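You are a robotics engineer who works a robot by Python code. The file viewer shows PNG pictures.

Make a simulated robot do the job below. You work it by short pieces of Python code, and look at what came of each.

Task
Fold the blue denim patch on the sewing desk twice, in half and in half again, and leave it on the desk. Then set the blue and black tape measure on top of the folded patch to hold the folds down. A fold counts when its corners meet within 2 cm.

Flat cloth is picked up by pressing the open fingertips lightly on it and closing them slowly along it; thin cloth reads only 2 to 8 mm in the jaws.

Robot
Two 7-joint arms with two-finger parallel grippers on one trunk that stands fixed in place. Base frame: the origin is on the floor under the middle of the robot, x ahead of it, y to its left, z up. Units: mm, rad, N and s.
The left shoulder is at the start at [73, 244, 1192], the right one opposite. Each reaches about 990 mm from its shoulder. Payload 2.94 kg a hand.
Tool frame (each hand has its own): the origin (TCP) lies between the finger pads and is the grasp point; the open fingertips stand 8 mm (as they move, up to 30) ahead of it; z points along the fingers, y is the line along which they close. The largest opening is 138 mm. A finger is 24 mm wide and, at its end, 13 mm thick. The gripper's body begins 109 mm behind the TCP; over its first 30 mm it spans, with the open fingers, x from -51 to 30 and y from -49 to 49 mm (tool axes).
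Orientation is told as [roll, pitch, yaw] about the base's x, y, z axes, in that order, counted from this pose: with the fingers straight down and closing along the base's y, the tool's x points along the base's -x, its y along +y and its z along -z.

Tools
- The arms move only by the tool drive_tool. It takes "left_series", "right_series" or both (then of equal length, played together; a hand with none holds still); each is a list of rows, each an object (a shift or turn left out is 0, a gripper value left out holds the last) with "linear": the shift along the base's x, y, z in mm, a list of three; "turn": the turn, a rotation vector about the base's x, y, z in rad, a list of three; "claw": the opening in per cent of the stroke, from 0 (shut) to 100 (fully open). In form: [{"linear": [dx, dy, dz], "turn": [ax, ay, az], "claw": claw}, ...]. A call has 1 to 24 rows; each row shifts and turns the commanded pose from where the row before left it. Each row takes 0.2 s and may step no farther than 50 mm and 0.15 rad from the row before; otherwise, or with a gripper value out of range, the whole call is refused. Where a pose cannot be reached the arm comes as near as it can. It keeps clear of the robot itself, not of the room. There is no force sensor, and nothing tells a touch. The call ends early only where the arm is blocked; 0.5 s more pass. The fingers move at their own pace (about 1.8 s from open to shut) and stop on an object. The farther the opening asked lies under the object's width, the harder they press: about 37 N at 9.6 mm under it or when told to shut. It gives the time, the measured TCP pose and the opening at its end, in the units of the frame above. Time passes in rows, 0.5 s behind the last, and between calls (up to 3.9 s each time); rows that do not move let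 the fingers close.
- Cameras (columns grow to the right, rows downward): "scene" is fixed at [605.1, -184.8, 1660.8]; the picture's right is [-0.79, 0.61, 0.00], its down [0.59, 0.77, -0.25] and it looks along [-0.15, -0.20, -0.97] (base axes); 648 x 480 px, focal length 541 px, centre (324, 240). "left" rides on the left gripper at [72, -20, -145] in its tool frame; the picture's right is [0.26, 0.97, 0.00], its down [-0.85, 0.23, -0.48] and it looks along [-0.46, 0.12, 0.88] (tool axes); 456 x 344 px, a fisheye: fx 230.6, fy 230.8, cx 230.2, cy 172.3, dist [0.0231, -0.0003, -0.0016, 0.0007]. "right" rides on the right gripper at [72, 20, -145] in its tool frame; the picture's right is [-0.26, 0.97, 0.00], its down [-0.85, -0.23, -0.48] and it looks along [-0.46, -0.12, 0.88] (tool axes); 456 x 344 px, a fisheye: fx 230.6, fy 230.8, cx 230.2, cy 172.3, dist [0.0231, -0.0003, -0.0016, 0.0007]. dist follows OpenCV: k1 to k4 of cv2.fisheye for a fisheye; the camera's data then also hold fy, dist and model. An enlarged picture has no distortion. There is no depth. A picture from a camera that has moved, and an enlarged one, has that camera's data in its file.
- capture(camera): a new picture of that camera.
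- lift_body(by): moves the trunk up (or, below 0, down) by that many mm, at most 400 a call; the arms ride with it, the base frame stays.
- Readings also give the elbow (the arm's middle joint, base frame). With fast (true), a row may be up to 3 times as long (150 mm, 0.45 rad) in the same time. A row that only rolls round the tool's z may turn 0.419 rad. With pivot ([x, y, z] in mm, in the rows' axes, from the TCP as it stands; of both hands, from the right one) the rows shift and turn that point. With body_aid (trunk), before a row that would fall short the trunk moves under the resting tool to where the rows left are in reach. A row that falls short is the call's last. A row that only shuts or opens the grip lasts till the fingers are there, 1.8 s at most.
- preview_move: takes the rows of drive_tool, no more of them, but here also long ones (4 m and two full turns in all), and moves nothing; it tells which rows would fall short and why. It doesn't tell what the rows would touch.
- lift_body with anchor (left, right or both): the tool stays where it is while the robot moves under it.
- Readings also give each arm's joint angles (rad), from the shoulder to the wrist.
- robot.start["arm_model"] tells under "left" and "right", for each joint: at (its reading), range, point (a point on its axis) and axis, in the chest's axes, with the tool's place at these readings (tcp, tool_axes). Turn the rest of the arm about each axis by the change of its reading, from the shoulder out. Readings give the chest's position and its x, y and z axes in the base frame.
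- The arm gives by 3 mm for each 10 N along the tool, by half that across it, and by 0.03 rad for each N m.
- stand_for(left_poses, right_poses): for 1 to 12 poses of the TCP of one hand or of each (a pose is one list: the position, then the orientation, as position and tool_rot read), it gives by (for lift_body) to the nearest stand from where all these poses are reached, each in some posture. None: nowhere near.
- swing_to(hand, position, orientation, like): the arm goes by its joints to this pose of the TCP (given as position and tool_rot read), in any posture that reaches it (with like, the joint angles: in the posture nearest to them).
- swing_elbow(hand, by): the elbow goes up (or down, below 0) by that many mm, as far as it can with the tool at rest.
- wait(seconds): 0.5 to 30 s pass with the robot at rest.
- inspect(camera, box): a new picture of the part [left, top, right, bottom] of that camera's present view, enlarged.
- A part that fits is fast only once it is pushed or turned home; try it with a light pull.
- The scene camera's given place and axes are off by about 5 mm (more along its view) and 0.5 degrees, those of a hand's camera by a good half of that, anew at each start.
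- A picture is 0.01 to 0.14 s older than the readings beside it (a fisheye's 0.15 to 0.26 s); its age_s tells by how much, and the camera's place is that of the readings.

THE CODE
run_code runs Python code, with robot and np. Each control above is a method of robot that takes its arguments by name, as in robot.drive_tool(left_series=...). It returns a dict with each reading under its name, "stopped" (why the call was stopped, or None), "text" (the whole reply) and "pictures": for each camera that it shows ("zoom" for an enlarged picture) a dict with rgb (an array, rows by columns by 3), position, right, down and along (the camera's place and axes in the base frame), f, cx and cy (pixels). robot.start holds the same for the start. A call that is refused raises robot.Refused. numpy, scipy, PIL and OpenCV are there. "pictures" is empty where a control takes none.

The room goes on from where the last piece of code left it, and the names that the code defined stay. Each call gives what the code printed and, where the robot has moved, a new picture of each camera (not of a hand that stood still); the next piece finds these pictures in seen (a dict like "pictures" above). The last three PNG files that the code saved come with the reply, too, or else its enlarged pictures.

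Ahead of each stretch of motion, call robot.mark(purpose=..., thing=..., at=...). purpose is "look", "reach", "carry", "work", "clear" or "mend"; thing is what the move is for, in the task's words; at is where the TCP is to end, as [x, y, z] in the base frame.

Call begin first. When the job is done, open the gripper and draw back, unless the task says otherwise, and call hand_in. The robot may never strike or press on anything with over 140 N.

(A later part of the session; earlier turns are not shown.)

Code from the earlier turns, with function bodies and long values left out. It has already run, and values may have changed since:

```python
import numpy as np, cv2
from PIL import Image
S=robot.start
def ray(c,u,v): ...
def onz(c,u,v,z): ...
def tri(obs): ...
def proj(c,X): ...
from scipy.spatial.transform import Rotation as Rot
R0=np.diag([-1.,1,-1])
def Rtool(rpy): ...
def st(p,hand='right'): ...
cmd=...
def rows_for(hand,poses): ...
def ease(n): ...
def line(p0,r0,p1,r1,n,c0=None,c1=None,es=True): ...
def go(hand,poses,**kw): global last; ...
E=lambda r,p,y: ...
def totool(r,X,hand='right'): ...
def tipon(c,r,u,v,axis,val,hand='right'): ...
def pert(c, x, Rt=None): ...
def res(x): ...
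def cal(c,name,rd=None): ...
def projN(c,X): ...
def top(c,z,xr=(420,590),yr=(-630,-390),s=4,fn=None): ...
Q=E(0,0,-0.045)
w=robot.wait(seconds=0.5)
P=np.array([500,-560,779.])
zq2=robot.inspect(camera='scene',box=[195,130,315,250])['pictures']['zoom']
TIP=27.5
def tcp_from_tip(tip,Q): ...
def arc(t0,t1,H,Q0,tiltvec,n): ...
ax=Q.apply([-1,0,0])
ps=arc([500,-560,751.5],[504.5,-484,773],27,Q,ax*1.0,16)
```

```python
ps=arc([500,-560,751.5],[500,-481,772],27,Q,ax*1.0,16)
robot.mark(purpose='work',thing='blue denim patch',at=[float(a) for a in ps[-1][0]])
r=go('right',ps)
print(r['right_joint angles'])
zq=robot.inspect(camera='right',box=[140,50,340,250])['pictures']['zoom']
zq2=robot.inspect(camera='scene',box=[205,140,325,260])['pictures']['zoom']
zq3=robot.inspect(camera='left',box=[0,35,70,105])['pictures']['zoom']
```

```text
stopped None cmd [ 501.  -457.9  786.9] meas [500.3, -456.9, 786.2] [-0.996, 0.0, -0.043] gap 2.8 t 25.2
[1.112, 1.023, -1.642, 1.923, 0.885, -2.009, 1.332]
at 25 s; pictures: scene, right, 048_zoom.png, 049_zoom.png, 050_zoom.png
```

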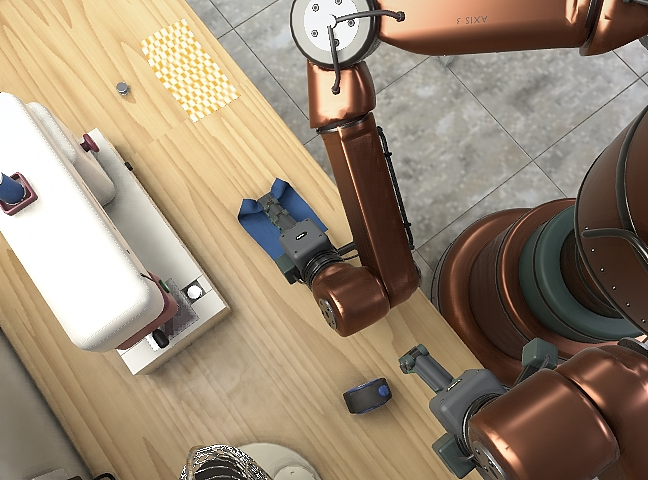

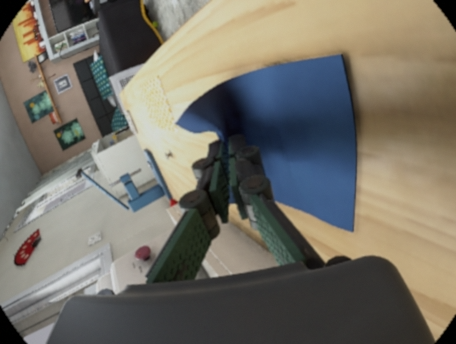

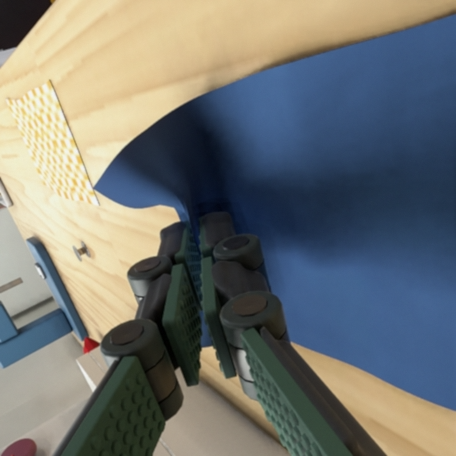

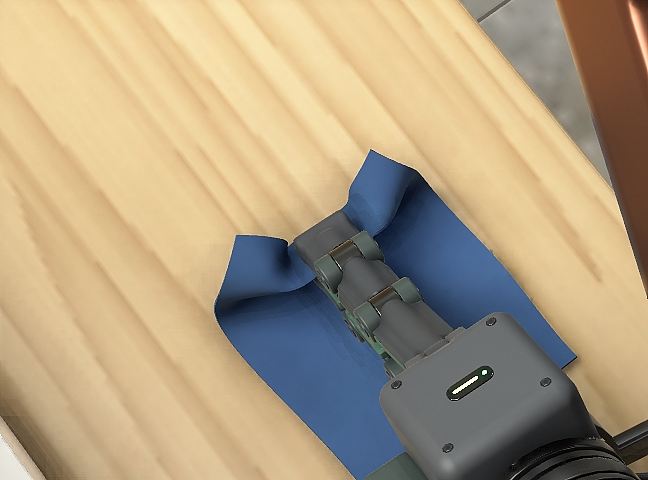

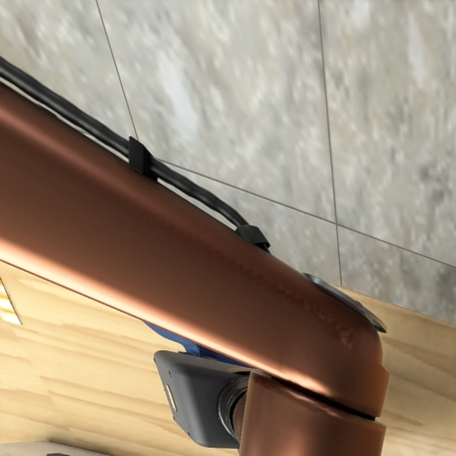

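```python
rp=robot.capture(camera='right')['pictures']['right']
top(cal(zq2,'scene'),751,yr=(-570,-330),fn='t1.png'); top(cal(rp,'right'),750,yr=(-570,-330),fn='t2.png')
cr=cal(rp,'right');cq=cal(zq,'right');cs_=cal(zq2,'scene')
print('near corner',tri([(cq,93,189),(cs_,371,150)]))
print('far edge near corner',tri([(cr,342,54),(cs_,577,358)]))
print(onz(cr,353,231,750))
Image.fromarray(cv2.resize(rp['rgb'],None,fx=2.5,fy=2.5,interpolation=cv2.INTER_CUBIC)).save('t3.png')
```

```text
near corner (array([ 466.1, -489.8,  804. ]), [0.9, 0.9])
far edge near corner (array([ 443.6, -376.4,  756.3]), [1.8, 1.8])
[ 552.6 -383.1  750. ]
at 25 s; pictures: t1.png, t2.png, t3.png
```

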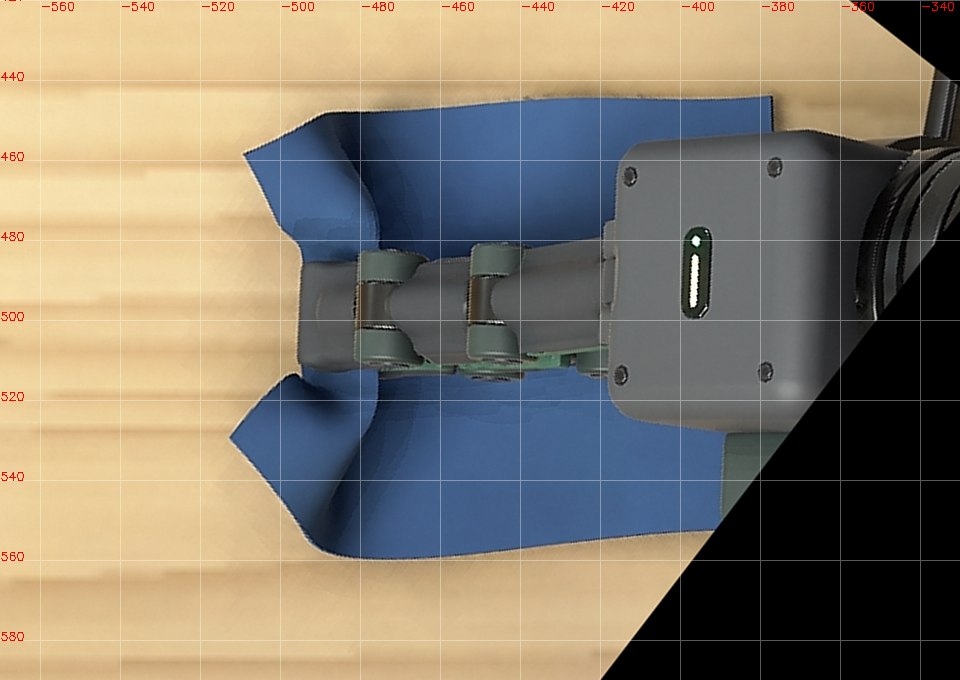

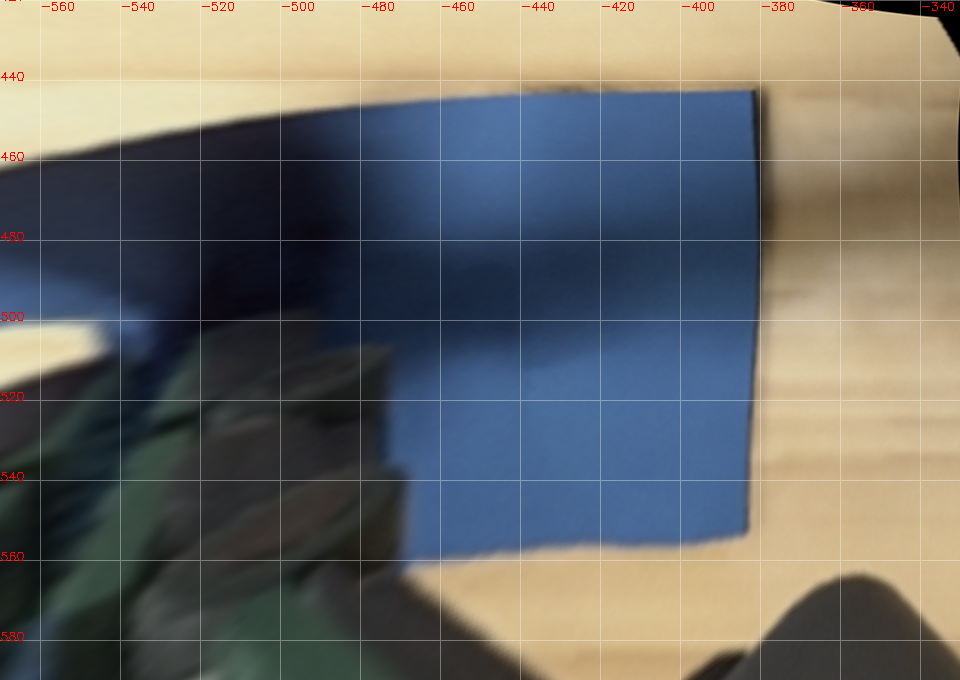

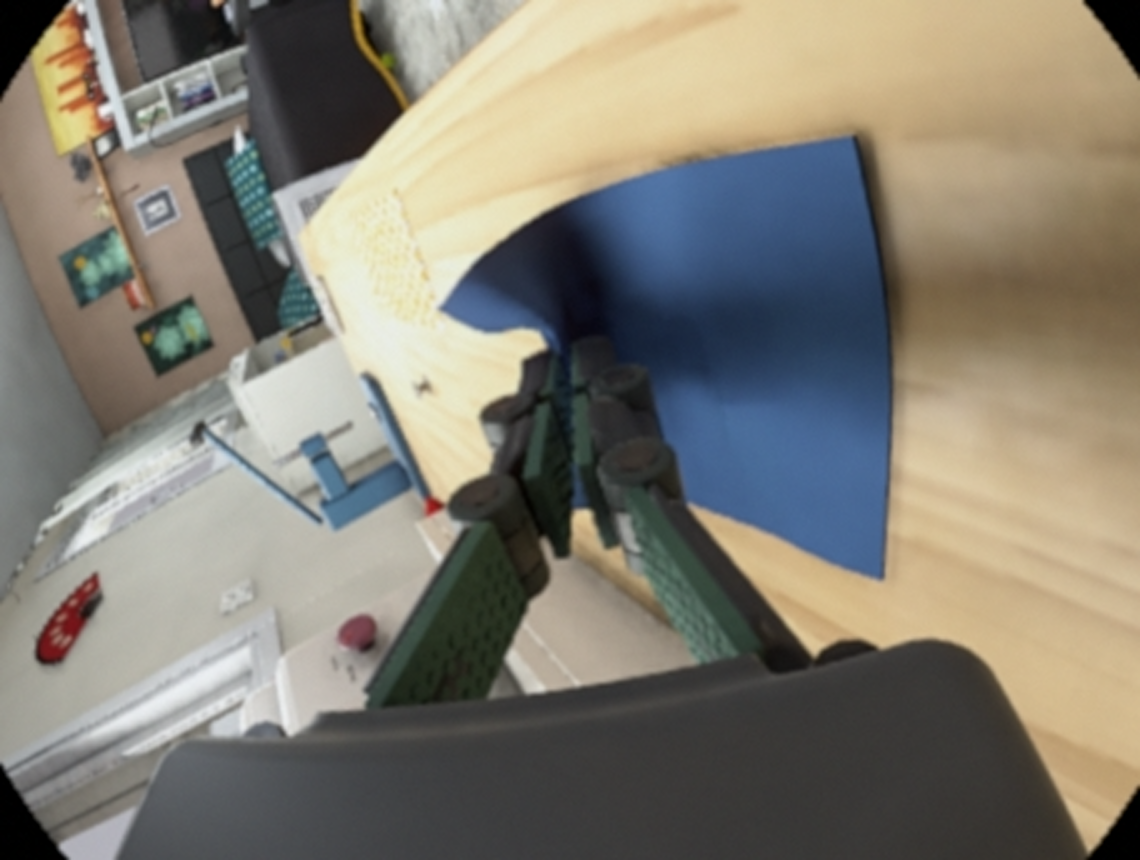

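```python
zA=robot.inspect(camera='right',box=[160,30,370,240])['pictures']['zoom']
zS=robot.inspect(camera='scene',box=[230,165,338,245])['pictures']['zoom']
def bluemask(im):
    f=im.astype(float); return ((f[...,2]-f[...,0])>8)&((f[...,2]-f[...,1])>3)
def contour(c):
    m=bluemask(c['rgb']).astype(np.uint8); m=cv2.morphologyEx(m,cv2.MORPH_OPEN,np.ones((3,3)))
    cs_,_=cv2.findContours(m,cv2.RETR_EXTERNAL,cv2.CHAIN_APPROX_NONE); return [k[:,0,:] for k in cs_ if len(k)>60]
for z,fn in((zA,'t1.png'),(zS,'t2.png')):
    im=z['rgb'].copy()
    for k in contour(z): im[k[:,1],k[:,0]]=(255,0,0)
    Image.fromarray(cv2.resize(im,None,fx=1.6,fy=1.6)).save(fn)
```

```text
at 25 s; pictures: t1.png, t2.png
```

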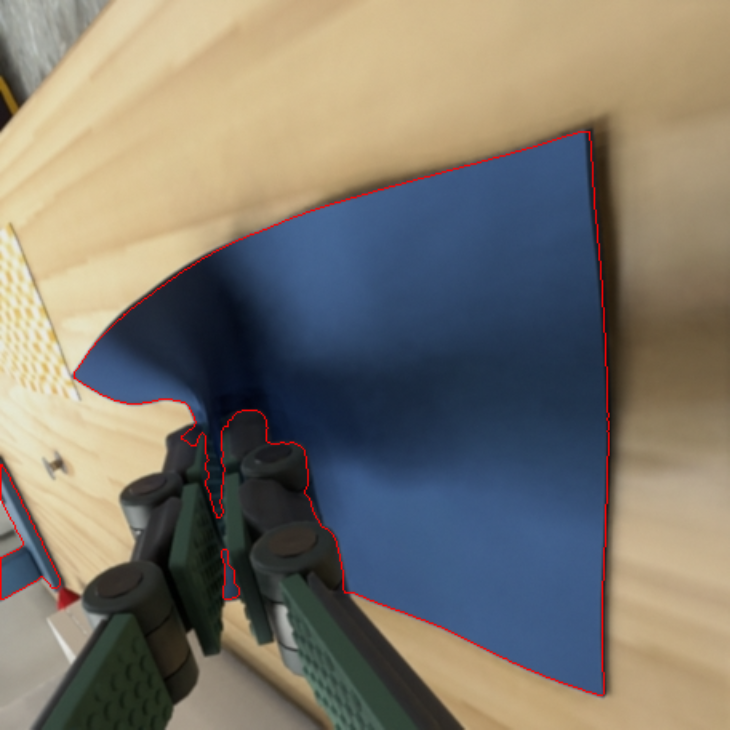

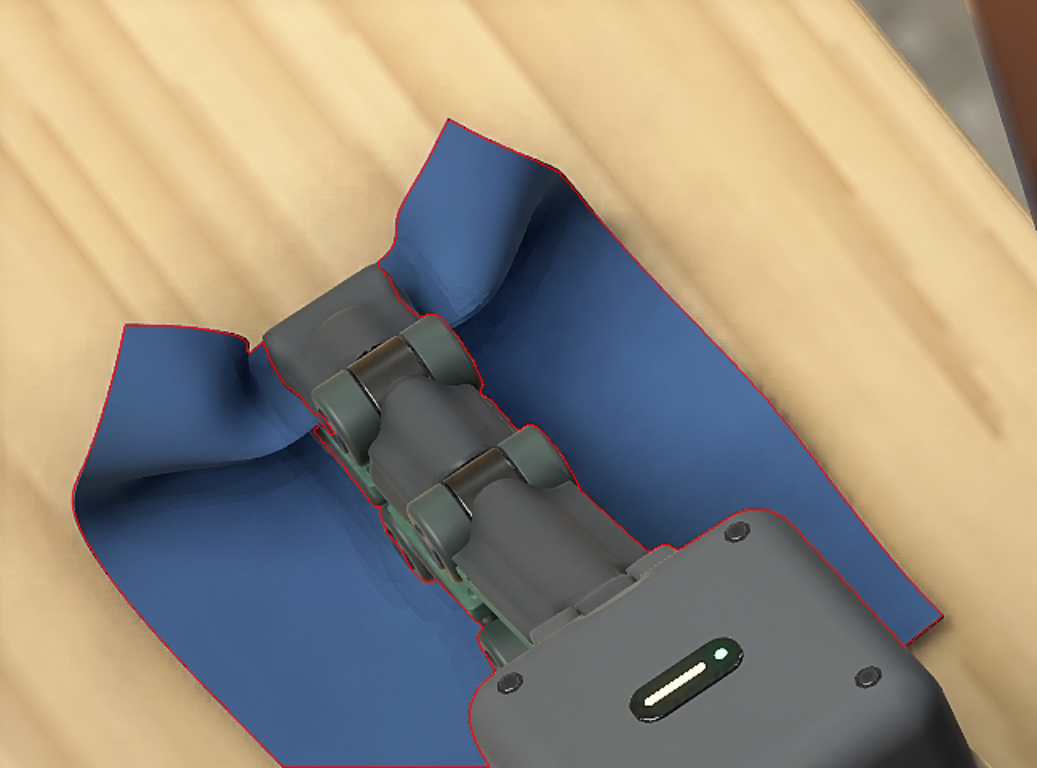

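```python
def sub(c,a,b):
    k=max(contour(c),key=len); i=np.argmin(((k-a)**2).sum(1)); j=np.argmin(((k-b)**2).sum(1))
    n=len(k); f=[k[(i+t)%n] for t in range((j-i)%n+1)]; g=[k[(i-t)%n] for t in range((i-j)%n+1)]
    return np.array(f if len(f)<len(g) else g,float)
from scipy.ndimage import gaussian_filter1d as gf
eA=gf(sub(zA,np.array([74,375])/1.6,np.array([588,132])/1.6),2,axis=0,mode='nearest'); eS=gf(sub(zS,np.array([448,120])/1.6,np.array([942,617])/1.6),2,axis=0,mode='nearest')
cA=cal(zA,'right');cS=cal(zS,'scene')
for u,v in eA[::14]:
    best=min(((tri([(cA,u,v),(cS,a,b)])) for a,b in eS[::2]),key=lambda t:t[1][0]); print(best)
print(cA['position'])
```

```text
(array([ 462.7, -479.3,  806. ]), [0.0, 0.0])
(array([ 458.4, -473.4,  802.5]), [0.0, 0.0])
(array([ 455.8, -474.2,  795.3]), [0.5, 0.5])
(array([ 454. , -476.3,  787.5]), [0.8, 0.8])
(array([ 452.5, -479.2,  778.9]), [0.8, 0.8])
(array([ 450.9, -482.2,  769.8]), [0.8, 0.8])
(array([ 449.5, -485.4,  760.3]), [0.6, 0.6])
(array([ 448.1, -488.6,  750.5]), [0.2, 0.2])
(array([ 447.8, -496.7,  737.2]), [0.0, 0.0])
(array([ 448.5, -510. ,  719.3]), [0.0, 0.0])
(array([ 449.2, -527.6,  696.6]), [0.0, 0.0])
(array([ 444.7, -457.9,  741. ]), [0.0, 0.0])
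(array([ 444.2, -446.1,  743.6]), [0.0, 0.0])
(array([ 443.8, -435.3,  746.3]), [0.0, 0.0])
(array([ 443.6, -427.9,  746.8]), [0.0, 0.0])
(array([ 443.5, -421.7,  746.8]), [0.0, 0.0])
(array([ 443.5, -416.5,  746.1]), [0.0, 0.0])
(array([ 443.5, -412.2,  744.9]), [0.0, 0.0])
(array([ 443.4, -407.9,  744. ]), [0.0, 0.0])
(array([ 443.4, -403.4,  743.6]), [0.0, 0.0])
(array([ 443.4, -398.8,  743.8]), [0.0, 0.0])
(array([ 443.3, -395.1,  743.3]), [0.0, 0.0])
(array([ 443.2, -391.2,  743.1]), [0.0, 0.0])
(array([ 443. , -388.2,  742.1]), [0.1, 0.1])
[ 436.1 -320.8  849.6]
at 25 s; pictures: none, as the robot has not moved
```

```python
from scipy.optimize import minimize
class Strip:
    # angles measured from +y, counter-clockwise in (y,z); runs from the clamp to the far edge. weight per length = 1
    def __init__(s,L,c,mu,N=27):
        s.N=N;s.ds=L/N;s.B=c**3;s.mu=mu;s.th=np.zeros(N);s.k=60.;s.P=None;s.Nf=np.zeros(N)
    def pts(s,th,p0): return p0+np.cumsum(np.stack([np.cos(th),np.sin(th)],1)*s.ds,0)
    def step(s,p0,a0,it=3):
        p0=np.array(p0,float)
        if s.P is None: s.P=s.pts(s.th,p0); s.Nf=np.full(s.N,s.ds)
        y0=s.P[:,0].copy(); m=np.full(s.N,s.ds); m[-1]/=2
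        kb=np.full(s.N,s.B/s.ds); kb[0]*=2
        for _ in range(it):
            def f(th):
                P=s.pts(th,p0); d=np.diff(np.r_[a0,th]); pen=np.minimum(P[:,1],0); u=P[:,0]-y0; q=np.sqrt(u*u+0.03**2)
                En=0.5*(kb*d*d).sum()+(m*P[:,1]).sum()+0.5*s.k*(pen**2).sum()+s.mu*(s.Nf*q).sum()
                Fy=np.cumsum((s.mu*s.Nf*u/q)[::-1])[::-1]; Fz=np.cumsum((m+s.k*pen)[::-1])[::-1]
                g=kb*d; g=g-np.r_[g[1:],0]+s.ds*(-np.sin(th)*Fy+np.cos(th)*Fz)
                return En,g
            s.th=minimize(f,s.th,jac=True,method='BFGS',options={'maxiter':200,'gtol':1e-1}).x
            s.P=s.pts(s.th,p0); s.Nf=0.4*s.Nf+0.6*(-s.k*np.minimum(s.P[:,1],0))
        s.p0=p0
def clamp(y,z,a): return [y+8*np.cos(a),z-8*np.sin(a)],-a
def runpath(st_,path,stepmm=2.5):
    shapes=[]
    for A,B in zip(path[:-1],path[1:]):
        A=np.array(A,float);B=np.array(B,float); n=int(max(np.hypot(*(B-A)[:2])/stepmm,abs(B[2]-A[2])/0.04,1))
        for t in np.arange(1,n+1)/n: st_.step(*clamp(*(A+(B-A)*t)))
        shapes.append(np.vstack([st_.p0,st_.P]))
    return shapes
import time
done=[(-560,0.,0)]+[( (p[0]+TIP*(p[1].as_matrix()@R0)[:,2])[1],(p[0]+TIP*(p[1].as_matrix()@R0)[:,2])[2]-751.5,-p[1].as_euler('xyz')[0]) for p in ps]
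t=time.time()
for c in (12,16,20,25,32):
    for mu in (0.3,0.6):
        s_=Strip(112,c,mu); s_.step(*clamp(*done[0])); sh=runpath(s_,done); print(c,mu,'far edge',s_.P[-1],round(time.time()-t))
```

```text
12 0.3 far edge [-438.6   -0. ] 1
12 0.6 far edge [-439.3   -0. ] 2
16 0.3 far edge [-428.   -0.] 3
16 0.6 far edge [-438.2   -0. ] 4
20 0.3 far edge [-369.9   -0. ] 5
20 0.6 far edge [-433.8   -0. ] 6
25 0.3 far edge [-369.5   -0. ] 7
25 0.6 far edge [-370.   -0.] 9
32 0.3 far edge [-369.3   -0. ] 10
32 0.6 far edge [-369.6   -0. ] 11
at 25 s; pictures: none, as the robot has not moved
```

```python
def draw(shapes_list,labels,fn,yr=(-520,-300),zr_=(-5,130),s=2):
    ims=[]
    for shapes,l in zip(shapes_list,labels):
        im=np.full((int((zr_[1]-zr_[0])*s),int((yr[1]-yr[0])*s),3),255,np.uint8)
        f=lambda P:np.stack([(P[:,0]-yr[0])*s,(zr_[1]-P[:,1])*s],1).astype(np.int32)
        cv2.polylines(im,[f(np.array([[yr[0],0],[yr[1],0]]))],False,(150,150,150),1)
        for i,P in enumerate(shapes):
            k=i/max(1,len(shapes)-1); cv2.polylines(im,[f(P)],False,(int(255*k),0,int(255*(1-k))),1,cv2.LINE_AA)
        cv2.putText(im,l,(5,15),0,0.5,(0,0,0)); ims.append(im)
    while len(ims)%2: ims.append(ims[0]*0+255)
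    Image.fromarray(np.vstack([np.hstack(ims[i:i+2]) for i in range(0,len(ims),2)])).save(fn)
def trial(path,cs_=(18,25,32,40),mus=(0.3,0.6),fn='t1.png',L=108,**kw):
    SL=[];lb=[]
    for c in cs_:
        for mu in mus:
            s_=Strip(L,c,mu); s_.th[:]=0; s_.step(*clamp(path[0][0],0,0)); runpath(s_,[(path[0][0],0,0),path[0]])
            sh=runpath(s_,path); SL.append(sh); lb.append(f'c={c} mu={mu} edge-tip={s_.P[-1,0]-path[-1][0]:.0f}')
    draw(SL,lb,fn,**kw)
path=[(-481,20,1.0),(-490,70,1.0),(-495,116,1.0),(-485,110,1.0),(-470,106,1.0),(-455,100,1.0),(-440,88,0.9),(-425,70,0.7),(-415,50,0.45),(-410,35,0.2),(-410,22,0.0)]
t=time.time();trial(path);print(time.time()-t)
```

```text
30.372948169708252
at 25 s; pictures: t1.png
```

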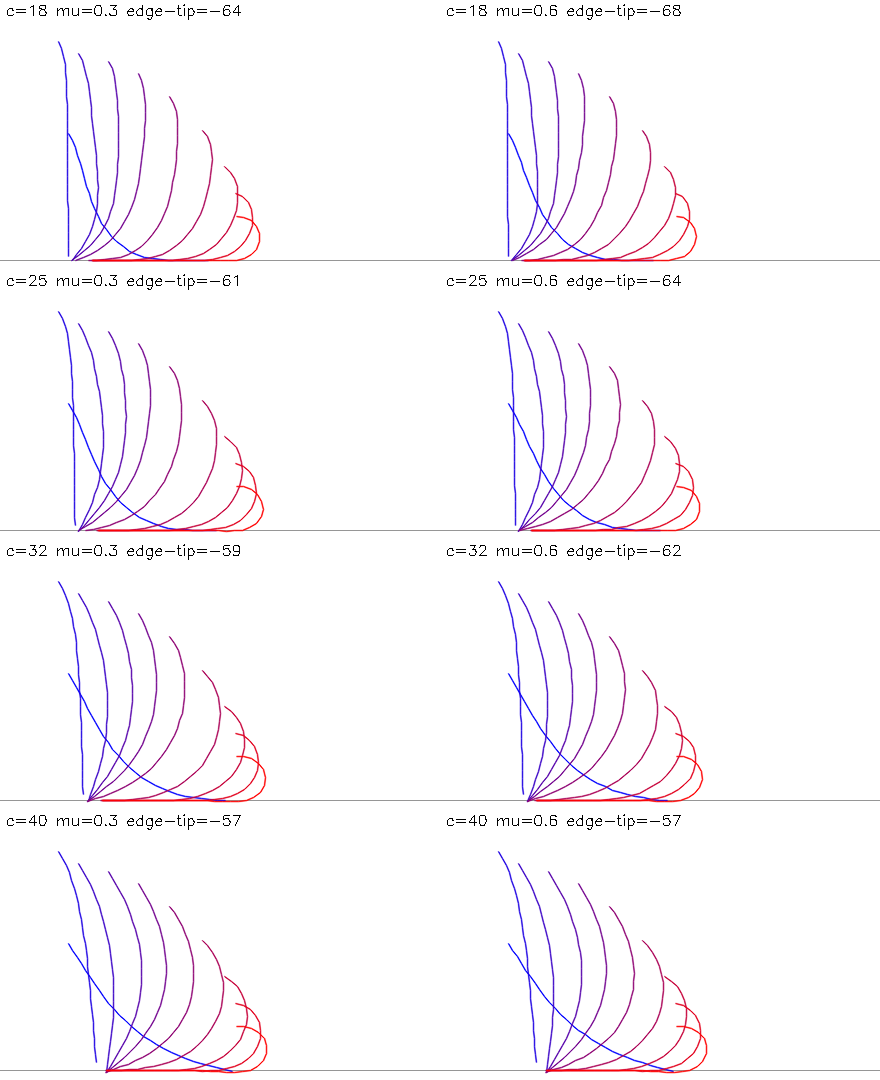

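```python
def stv(p,hand):
    return robot.stand_for(**{hand+'_poses':[p]})['by']
for y in (-440,-400,-360,-320,-280):
    print(y,[stv([480,y,800,rl,0,yw],'left') for rl,yw in ((0,0),(-0.4,0),(-0.8,0),(0,-1.2))])
def tippose(y,h,a,x=500,yaw=-0.045):
    Qy=E(0,0,yaw); Qk=Rot.from_rotvec(Qy.apply([-1,0,0])*a)*Qy
    return (tcp_from_tip([x,y,751.5+h],Qk),Qk,None)
for y in (-490,-460,-430):
    print(robot.preview_move(right_series=rows_for('right',[tippose(y,122,1.0)]))['text'])
```

```text
-440 [None, -200.0, -300.0, None]
-400 [None, -200.0, -300.0, None]
-360 [-200.0, -200.0, -200.0, -300.0]
-320 [-200.0, -200.0, -200.0, -200.0]
-280 [-200.0, -200.0, -200.0, -200.0]
every row is in reach
every row is in reach
every row is in reach
at 25 s; pictures: scene
```

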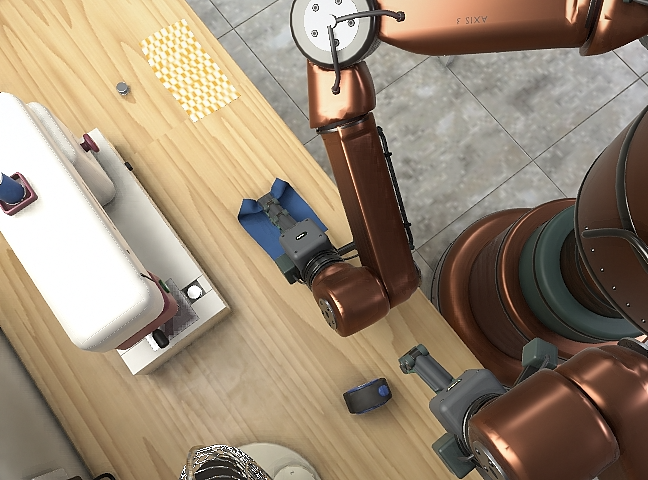

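```python
ps=[tippose(-481-9*s,20.5+(122-20.5)*s,1.0) for s in ease(7)]
robot.mark(purpose='mend',thing='blue denim patch',at=[float(a) for a in ps[-1][0]])
r=go('right',ps)
print(r['right_joint angles'])
zq=robot.inspect(camera='right',box=[140,50,360,270])['pictures']['zoom']
zq2=robot.inspect(camera='scene',box=[200,130,320,250])['pictures']['zoom']
zq3=robot.inspect(camera='left',box=[0,35,70,125])['pictures']['zoom']
```

```text
stopped None cmd [ 501.  -466.9  888.4] meas [500.6, -465.2, 888.3] [-1.0, 0.003, -0.042] gap 2.8 t 27.0
[1.44, 1.162, -1.817, 2.105, 1.107, -1.988, 1.356]
at 28 s; pictures: scene, right, 080_zoom.png, 081_zoom.png, 082_zoom.png
```

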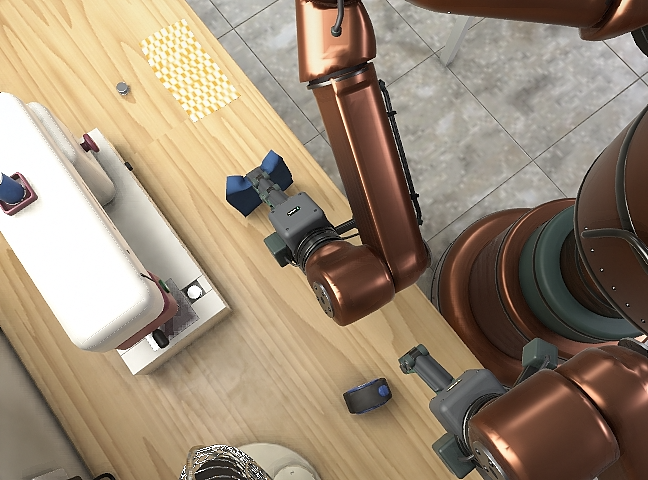

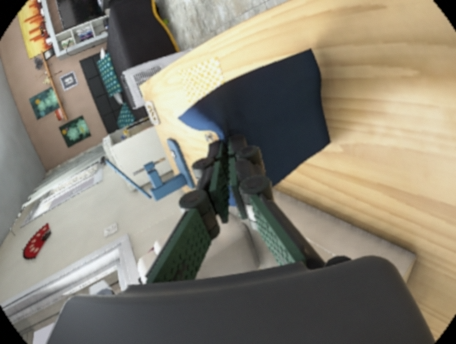

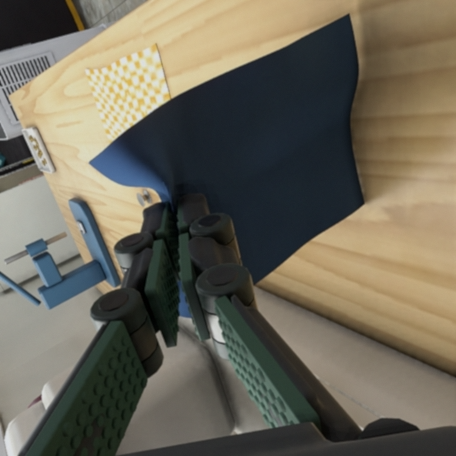

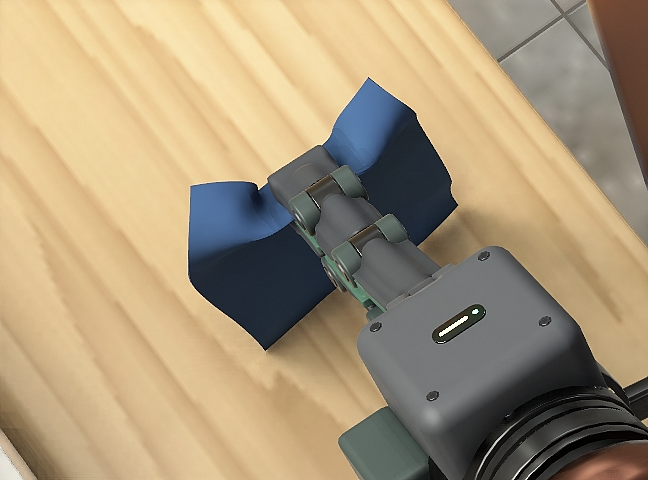

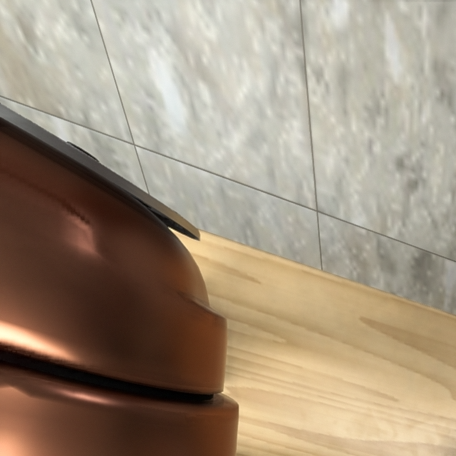

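```python
cq=cal(zq,'right');cs_=cal(zq2,'scene')
print('near low',tri([(cq,349,14),(cs_,458,205)]))
print('far low',tri([(cq,365,203),(cs_,266,350)]))
print('near ear',tri([(cq,89,162),(cs_,369,77)]))
for c in (18,25,32,40,50,60):
    s_=Strip(108,c,0.3); s_.th[:]=-1; s_.step(*clamp(-488.5,135,1.0)); s_.Nf[:]=0; s_.step(*clamp(-488.5,135,1.0)); print(c,s_.P[-1]+[0,751.5-13],s_.th[-1])
```

```text
near low (array([ 439.6, -485.1,  747.9]), [1.4, 1.4])
far low (array([ 545.5, -482.2,  751.1]), [0.6, 0.6])
near ear (array([ 462.4, -496.1,  902. ]), [0.2, 0.2])
18 [-479.9  759.3] -1.5706824045926697
25 [-476.6  759.8] -1.566273276818756
32 [-472.   760.3] -1.544057873447038
40 [-465.4  761.3] -1.4899096559763214
50 [-456.6  763. ] -1.3975886261134614
60 [-448.7  765.2] -1.305602219047096
at 28 s; pictures: none, as the robot has not moved
```

```python
def trial2(path,cs_=(12,16,20,25),mus=(0.2,0.4),fn='t1.png',L=114,**kw):
    SL=[];lb=[]
    for c in cs_:
        for mu in mus:
            s_=Strip(L,c,mu); s_.th[:]=-1.5; s_.P=s_.pts(s_.th,np.array(clamp(*path[0])[0])); s_.Nf=np.zeros(s_.N); s_.step(*clamp(*path[0]))
            sh=runpath(s_,path); SL.append(sh); lb.append(f'c={c} mu={mu} edge={s_.P[-1,0]:.0f} edge-tip={s_.P[-1,0]-path[-1][0]:.0f}')
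    draw(SL,lb,fn,**kw)
path=[(-490,122,1.0),(-480,117,1.0),(-466,111,0.92),(-452,102,0.8),(-440,88,0.65),(-433,70,0.45),(-432,50,0.25),(-436,35,0.05),(-442,24,-0.15)]
trial2(path)
```

```text
at 28 s; pictures: t1.png
```

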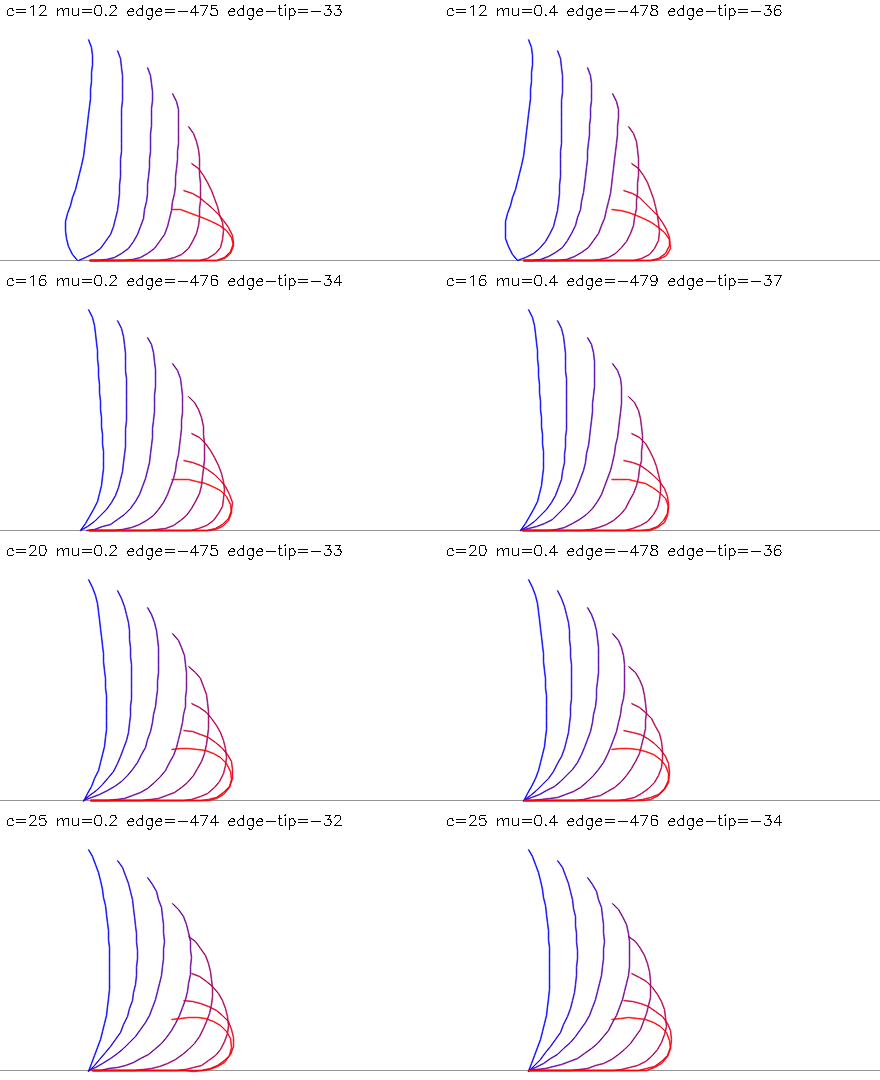

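```python
from scipy.interpolate import PchipInterpolator as PC
def spl(path,n):
    A=np.array(path,float); d=np.r_[0,np.cumsum(np.sqrt(np.diff(A[:,0])**2+np.diff(A[:,1])**2+(60*np.diff(A[:,2]))**2))]
    return PC(d/d[-1],A)(ease(n))
path=[(-490,122,1.0,500,-0.045),(-478,119,1.0,500,-0.045),(-465,112,0.92,499,-0.04),(-451,102,0.8,498,-0.03),(-439,88,0.65,497,-0.02),(-432,70,0.45,496,-0.01),(-431,48,0.22,495,0.0)]
ps=[tippose(*p) for p in spl(path,15)]
print(robot.preview_move(right_series=rows_for('right',ps))['text'])
robot.mark(purpose='work',thing='blue denim patch',at=[float(a) for a in ps[-1][0]])
r=go('right',ps)
print(r['right_joint angles'])
zq=robot.inspect(camera='right',box=[130,30,330,230])['pictures']['zoom']
zq2=robot.inspect(camera='scene',box=[220,150,340,270])['pictures']['zoom']
zq3=robot.inspect(camera='left',box=[0,35,90,125])['pictures']['zoom']
```

```text
every row is in reach
stopped None cmd [ 495.  -425.   826.3] meas [495.5, -425.6, 826.2] [-0.221, -0.001, 0.001] gap 2.8 t 31.7
[1.408, 1.475, -1.721, 2.168, 1.311, -1.248, 1.051]
at 32 s; pictures: scene, right, 086_zoom.png, 087_zoom.png, 088_zoom.png
```

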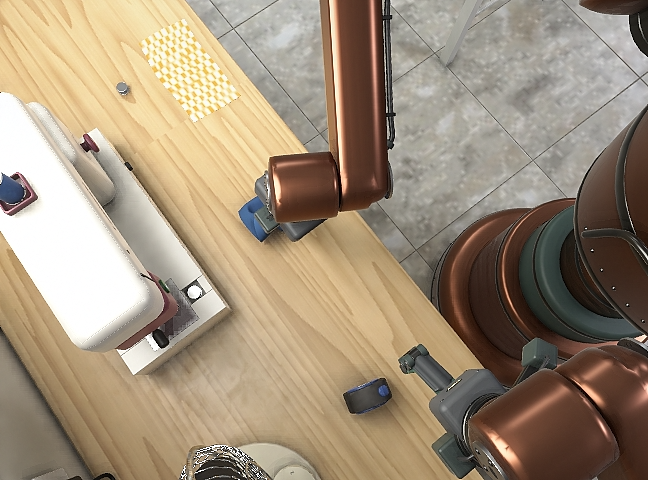

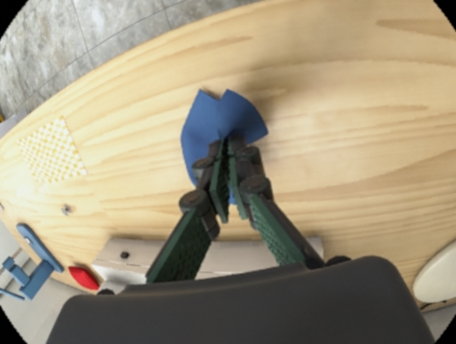

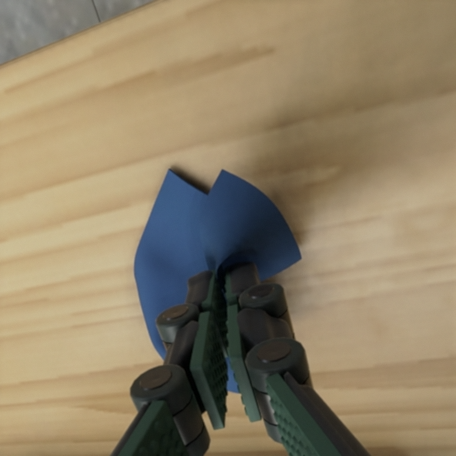

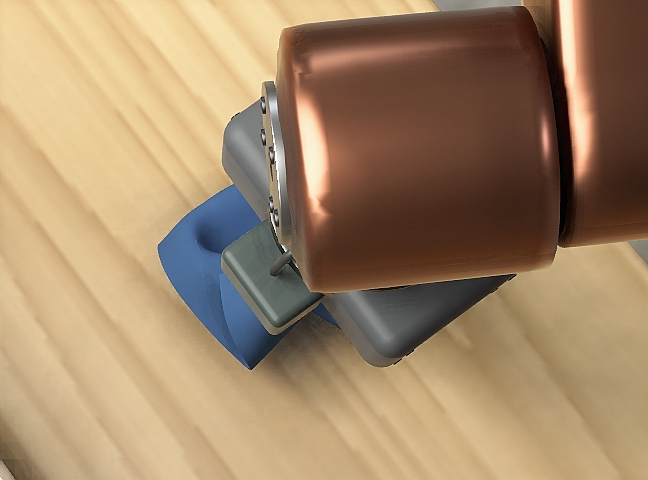

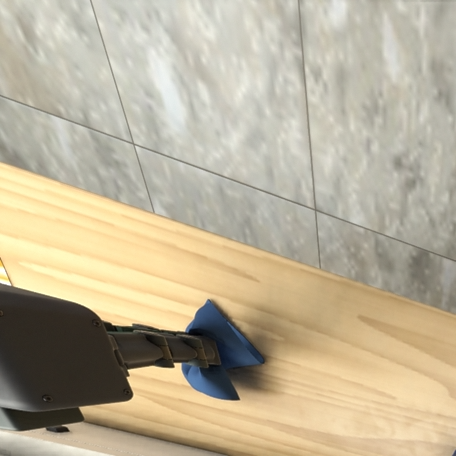

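```python
zq=robot.inspect(camera='right',box=[170,75,280,185])['pictures']['zoom']
zq2=robot.inspect(camera='scene',box=[225,180,305,250])['pictures']['zoom']
b=proj(seen['left'] if 'left' in seen else robot.capture(camera='left')['pictures']['left'],[495,-435,775]);print(b)
zq3=robot.inspect(camera='left',box=[int(b[0]-28),int(b[1]-28),int(b[0]+28),int(b[1]+28)])['pictures']['zoom']
top(cal(zq,'right'),751,yr=(-530,-350),fn='t1.png')
Image.fromarray(cv2.resize(zq3['rgb'],None,fx=1.7,fy=1.7,interpolation=cv2.INTER_CUBIC)).save('t2.png')
Image.fromarray(np.hstack([cv2.resize(zq['rgb'],(640,640)),cv2.resize(zq2['rgb'],(864,640))])).save('t3.png')
```

```text
[37.2 64.8]
at 32 s; pictures: t1.png, t2.png, t3.png
```

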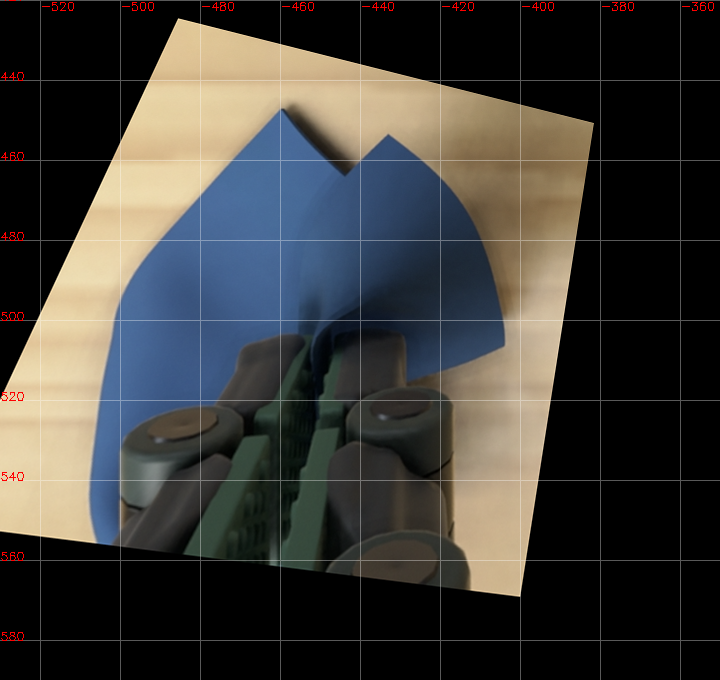

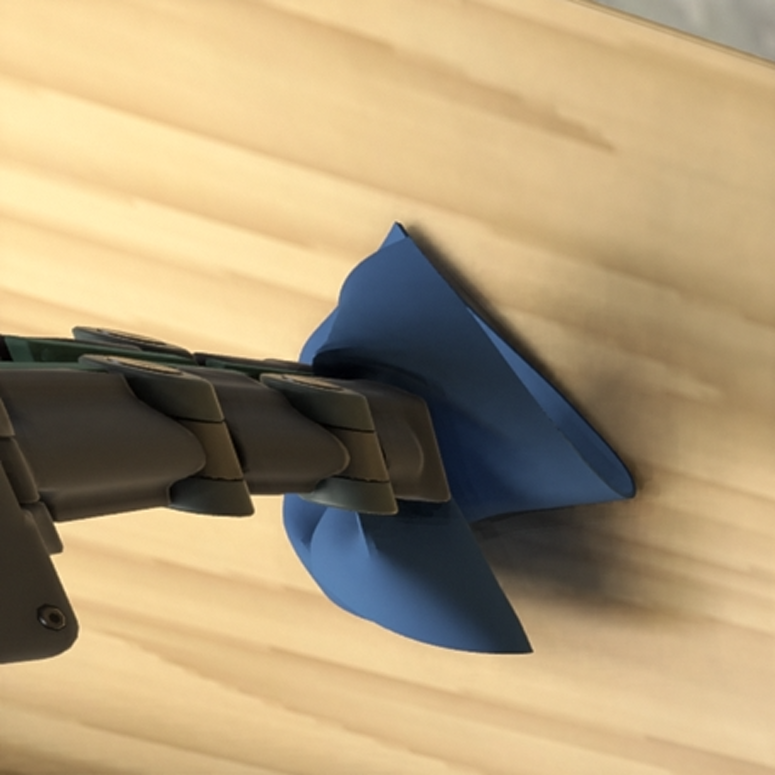

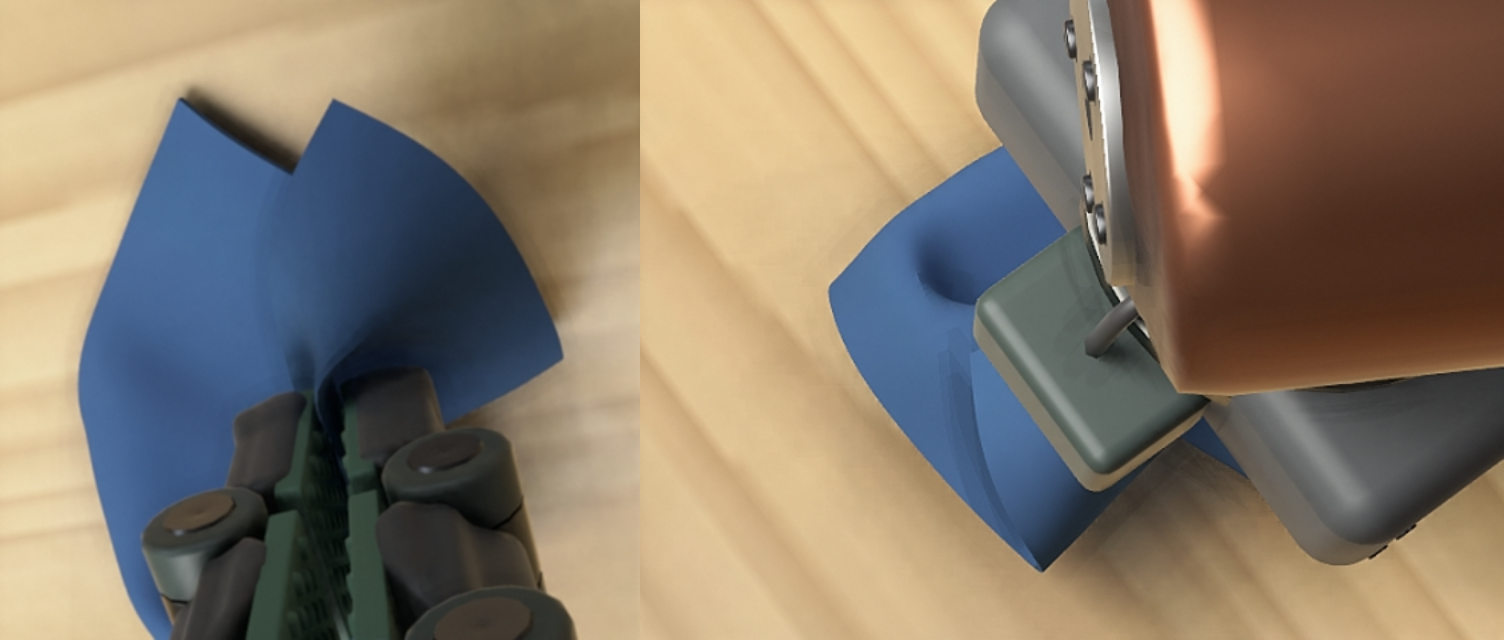

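```python
cq=cal(zq,'right');cs_=cal(zq2,'scene');cl=cal(zq3,'left')
k=640/456
print('bottom near',tri([(cq,181/k,98/k),(cl,398/1.7,222/1.7)]))
print('near ear',tri([(cq,334/k,99/k),(cl,407/1.7,238/1.7)]))
print('loop',tri([(cq,563/k,357/k),(cl,636/1.7,490/1.7)]))
print('far ear',tri([(cs_,403*.75,572*.75),(cl,531/1.7,652/1.7)]))
print('scene left pt on desk',onz(cs_,190*.75,290*.75,751),onz(cs_,290*.75,260*.75,751), proj(cl,onz(cs_,190*.75,290*.75,751))*1.7)
top(cs_,751,yr=(-530,-350),fn='t1.png')
zq4=robot.inspect(camera='scene',box=[232,190,288,246])['pictures']['zoom']
Image.fromarray(zq4['rgb']).save('t2.png')
zq5=robot.inspect(camera='right',box=[175,140,265,220])['pictures']['zoom']
Image.fromarray(zq5['rgb']).save('t3.png')
```

```text
bottom near (array([ 447.4, -460.8,  746.9]), [0.2, 0.2])
near ear (array([ 449.2, -424. ,  782.8]), [0.0, 0.0])
loop (array([ 502.3, -402.5,  755.2]), [2.2, 2.2])
far ear (array([ 551.6, -419.5,  781.6]), [0.1, 0.1])
scene left pt on desk [ 549.4 -497.8  751. ] [ 530.6 -491.1  751. ] [356.9 569.8]
at 32 s; pictures: t1.png, t2.png, t3.png
```

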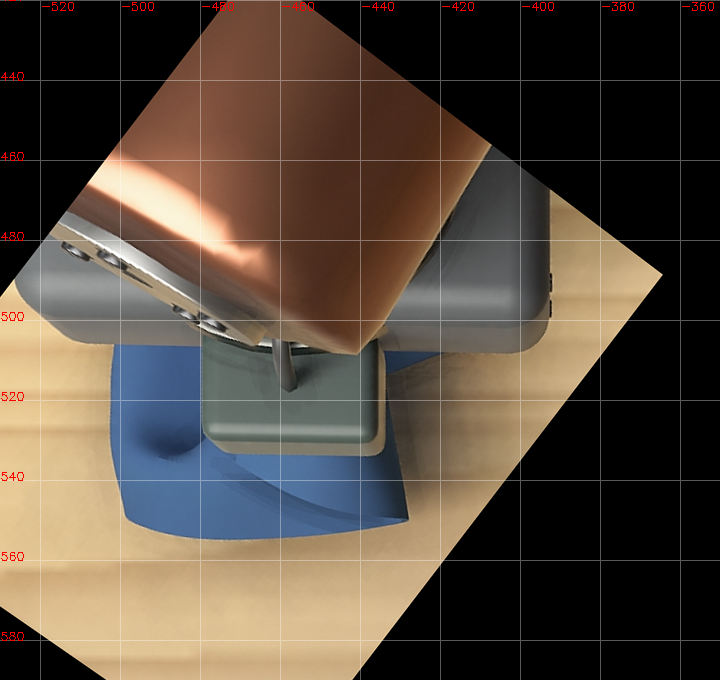

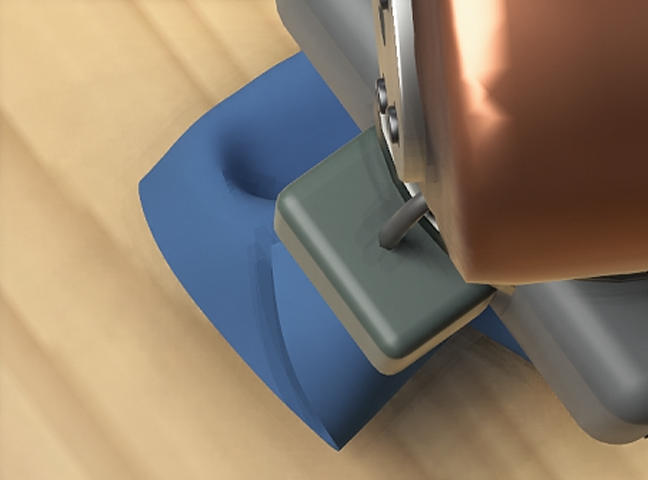

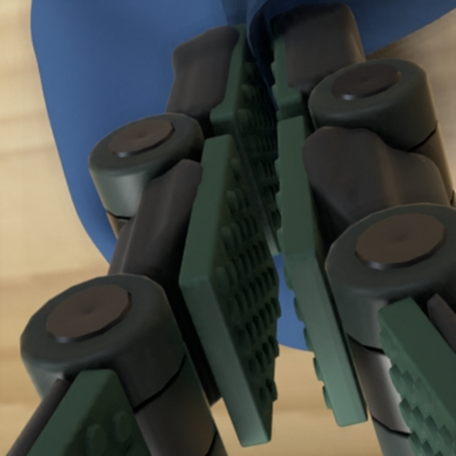

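```python
import io,contextlib
def pv(hand,poses): return robot.preview_move(**{hand+'_series':rows_for(hand,poses)})['text']
for x in (425,490):
  for a in (1.0,1.15,1.3):
    print(x,a,pv('right',[tippose(-520,145,a,x,0),tippose(-480,100,a,x,0),tippose(-460,60,a,x,0)])[:400])
def Rf(zdir,ydir):
    z=np.array(zdir,float);z/=np.linalg.norm(z);y=np.array(ydir,float);y-=z*(y@z);y/=np.linalg.norm(y)
    return Rot.from_matrix(np.array([np.cross(y,z),y,z]).T@R0.T)
for y in (-500,-420,-340):
  for el in (0.0,0.35):
    for sgn in (1,-1):
        Qh=Rf([np.cos(el),0,-np.sin(el)],[0,0,sgn]); P_=tcp_from_tip([380,y,752],Qh)
        print(y,el,sgn,stv([*map(float,P_),*map(float,Qh.as_euler('xyz'))],'right'))
c0=cal(S['pictures']['right'],'right')
top(cal(S['pictures']['scene'],'scene'),750,xr=(350,450),yr=(-640,-300),s=3,fn='t1.png'); top(c0,750,xr=(350,450),yr=(-640,-300),s=3,fn='t2.png'); top(cal(seen['right'],'right'),750,xr=(350,450),yr=(-640,-300),s=3,fn='t3.png')
```

```text
425 1.0 every row is in reach
425 1.15 every row is in reach
425 1.3 every row is in reach
490 1.0 every row is in reach
490 1.15 every row is in reach
490 1.3 every row is in reach
-500 0.0 1 0.0
-500 0.0 -1 0.0
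-500 0.35 1 0.0
-500 0.35 -1 0.0
-420 0.0 1 0.0
-420 0.0 -1 0.0
-420 0.35 1 0.0
-420 0.35 -1 0.0
-340 0.0 1 0.0
-340 0.0 -1 0.0
-340 0.35 1 0.0
-340 0.35 -1 0.0
at 32 s; pictures: scene, t1.png, t2.png, t3.png
```

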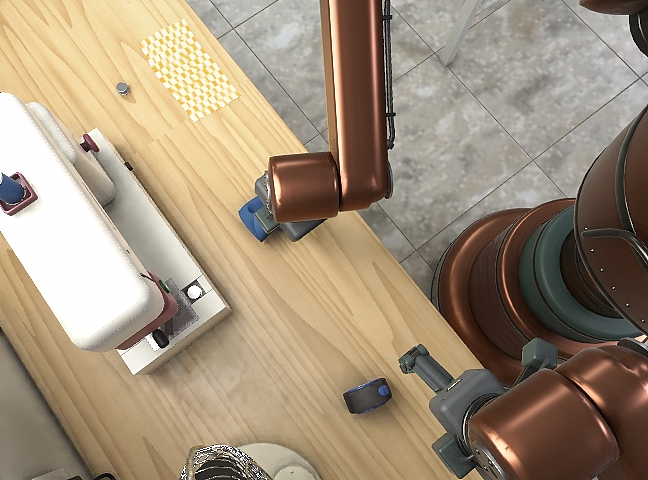

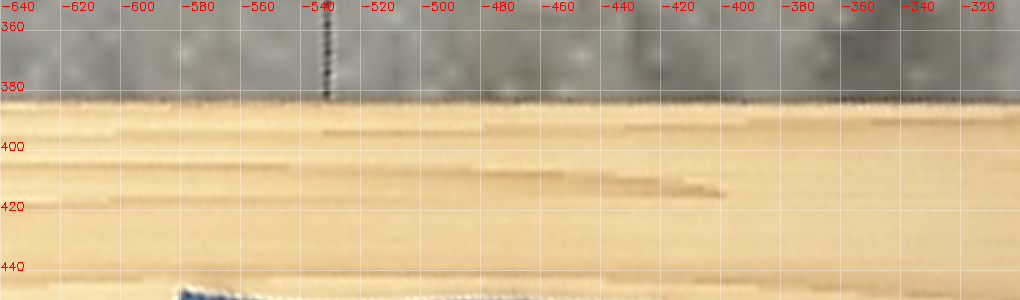

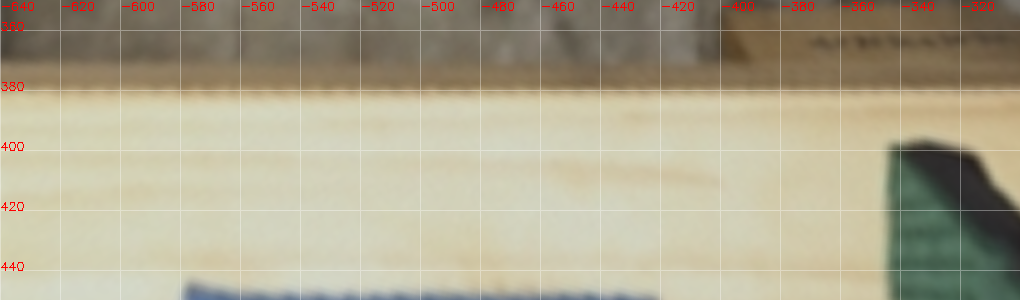

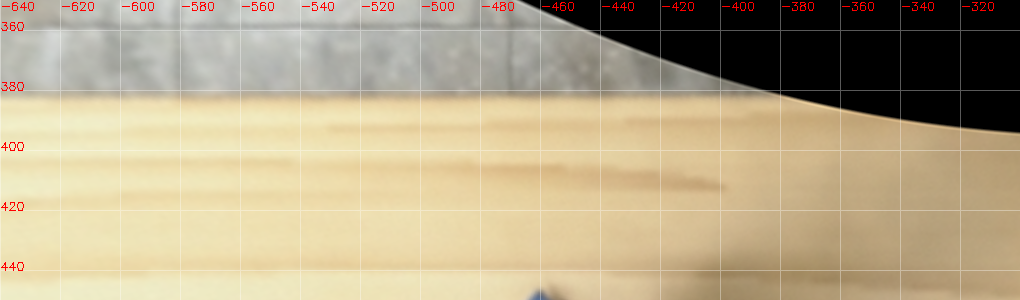

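```python
path=[(-431,48,0.22,495,0.0),(-455,85,0.6,485,0),(-490,125,1.0,455,0),(-520,146,1.3,424,0.0)]
ps=[tippose(*p) for p in spl(path,15)]
print(pv('right',ps))
robot.mark(purpose='mend',thing='blue denim patch',at=[float(a) for a in ps[-1][0]])
r=go('right',ps)
print(r['right_joint angles'])
def look3(X,half=70,cams=('right','scene','left')):
    out={}
    for n in cams:
        c=cal(robot.capture(camera=n)['pictures'][n],n); b=proj(c,X); d=np.linalg.norm(np.array(X)-c['position']); w=min(c['f']*np.arctan(half/d),150)
        H_,W_=c['rgb'].shape[:2]
        box=[int(max(0,b[0]-w)),int(max(0,b[1]-w)),int(min(W_,b[0]+w)),int(min(H_,b[1]+w))]
        try: out[n]=cal(robot.inspect(camera=n,box=box)['pictures']['zoom'],n)
        except Exception as e: print(n,e)
    return out
V=look3([424,-520,845],100)
```

```text
every row is in reach
stopped None cmd [ 424.  -493.5  904.9] meas [424.0, -492.9, 904.7] [-1.298, 0.002, 0.003] gap 2.8 t 35.2
[1.677, 1.042, -2.332, 2.285, 1.173, -2.012, 1.702]
at 37 s; pictures: scene, right, 117_zoom.png, 119_zoom.png, 121_zoom.png
```

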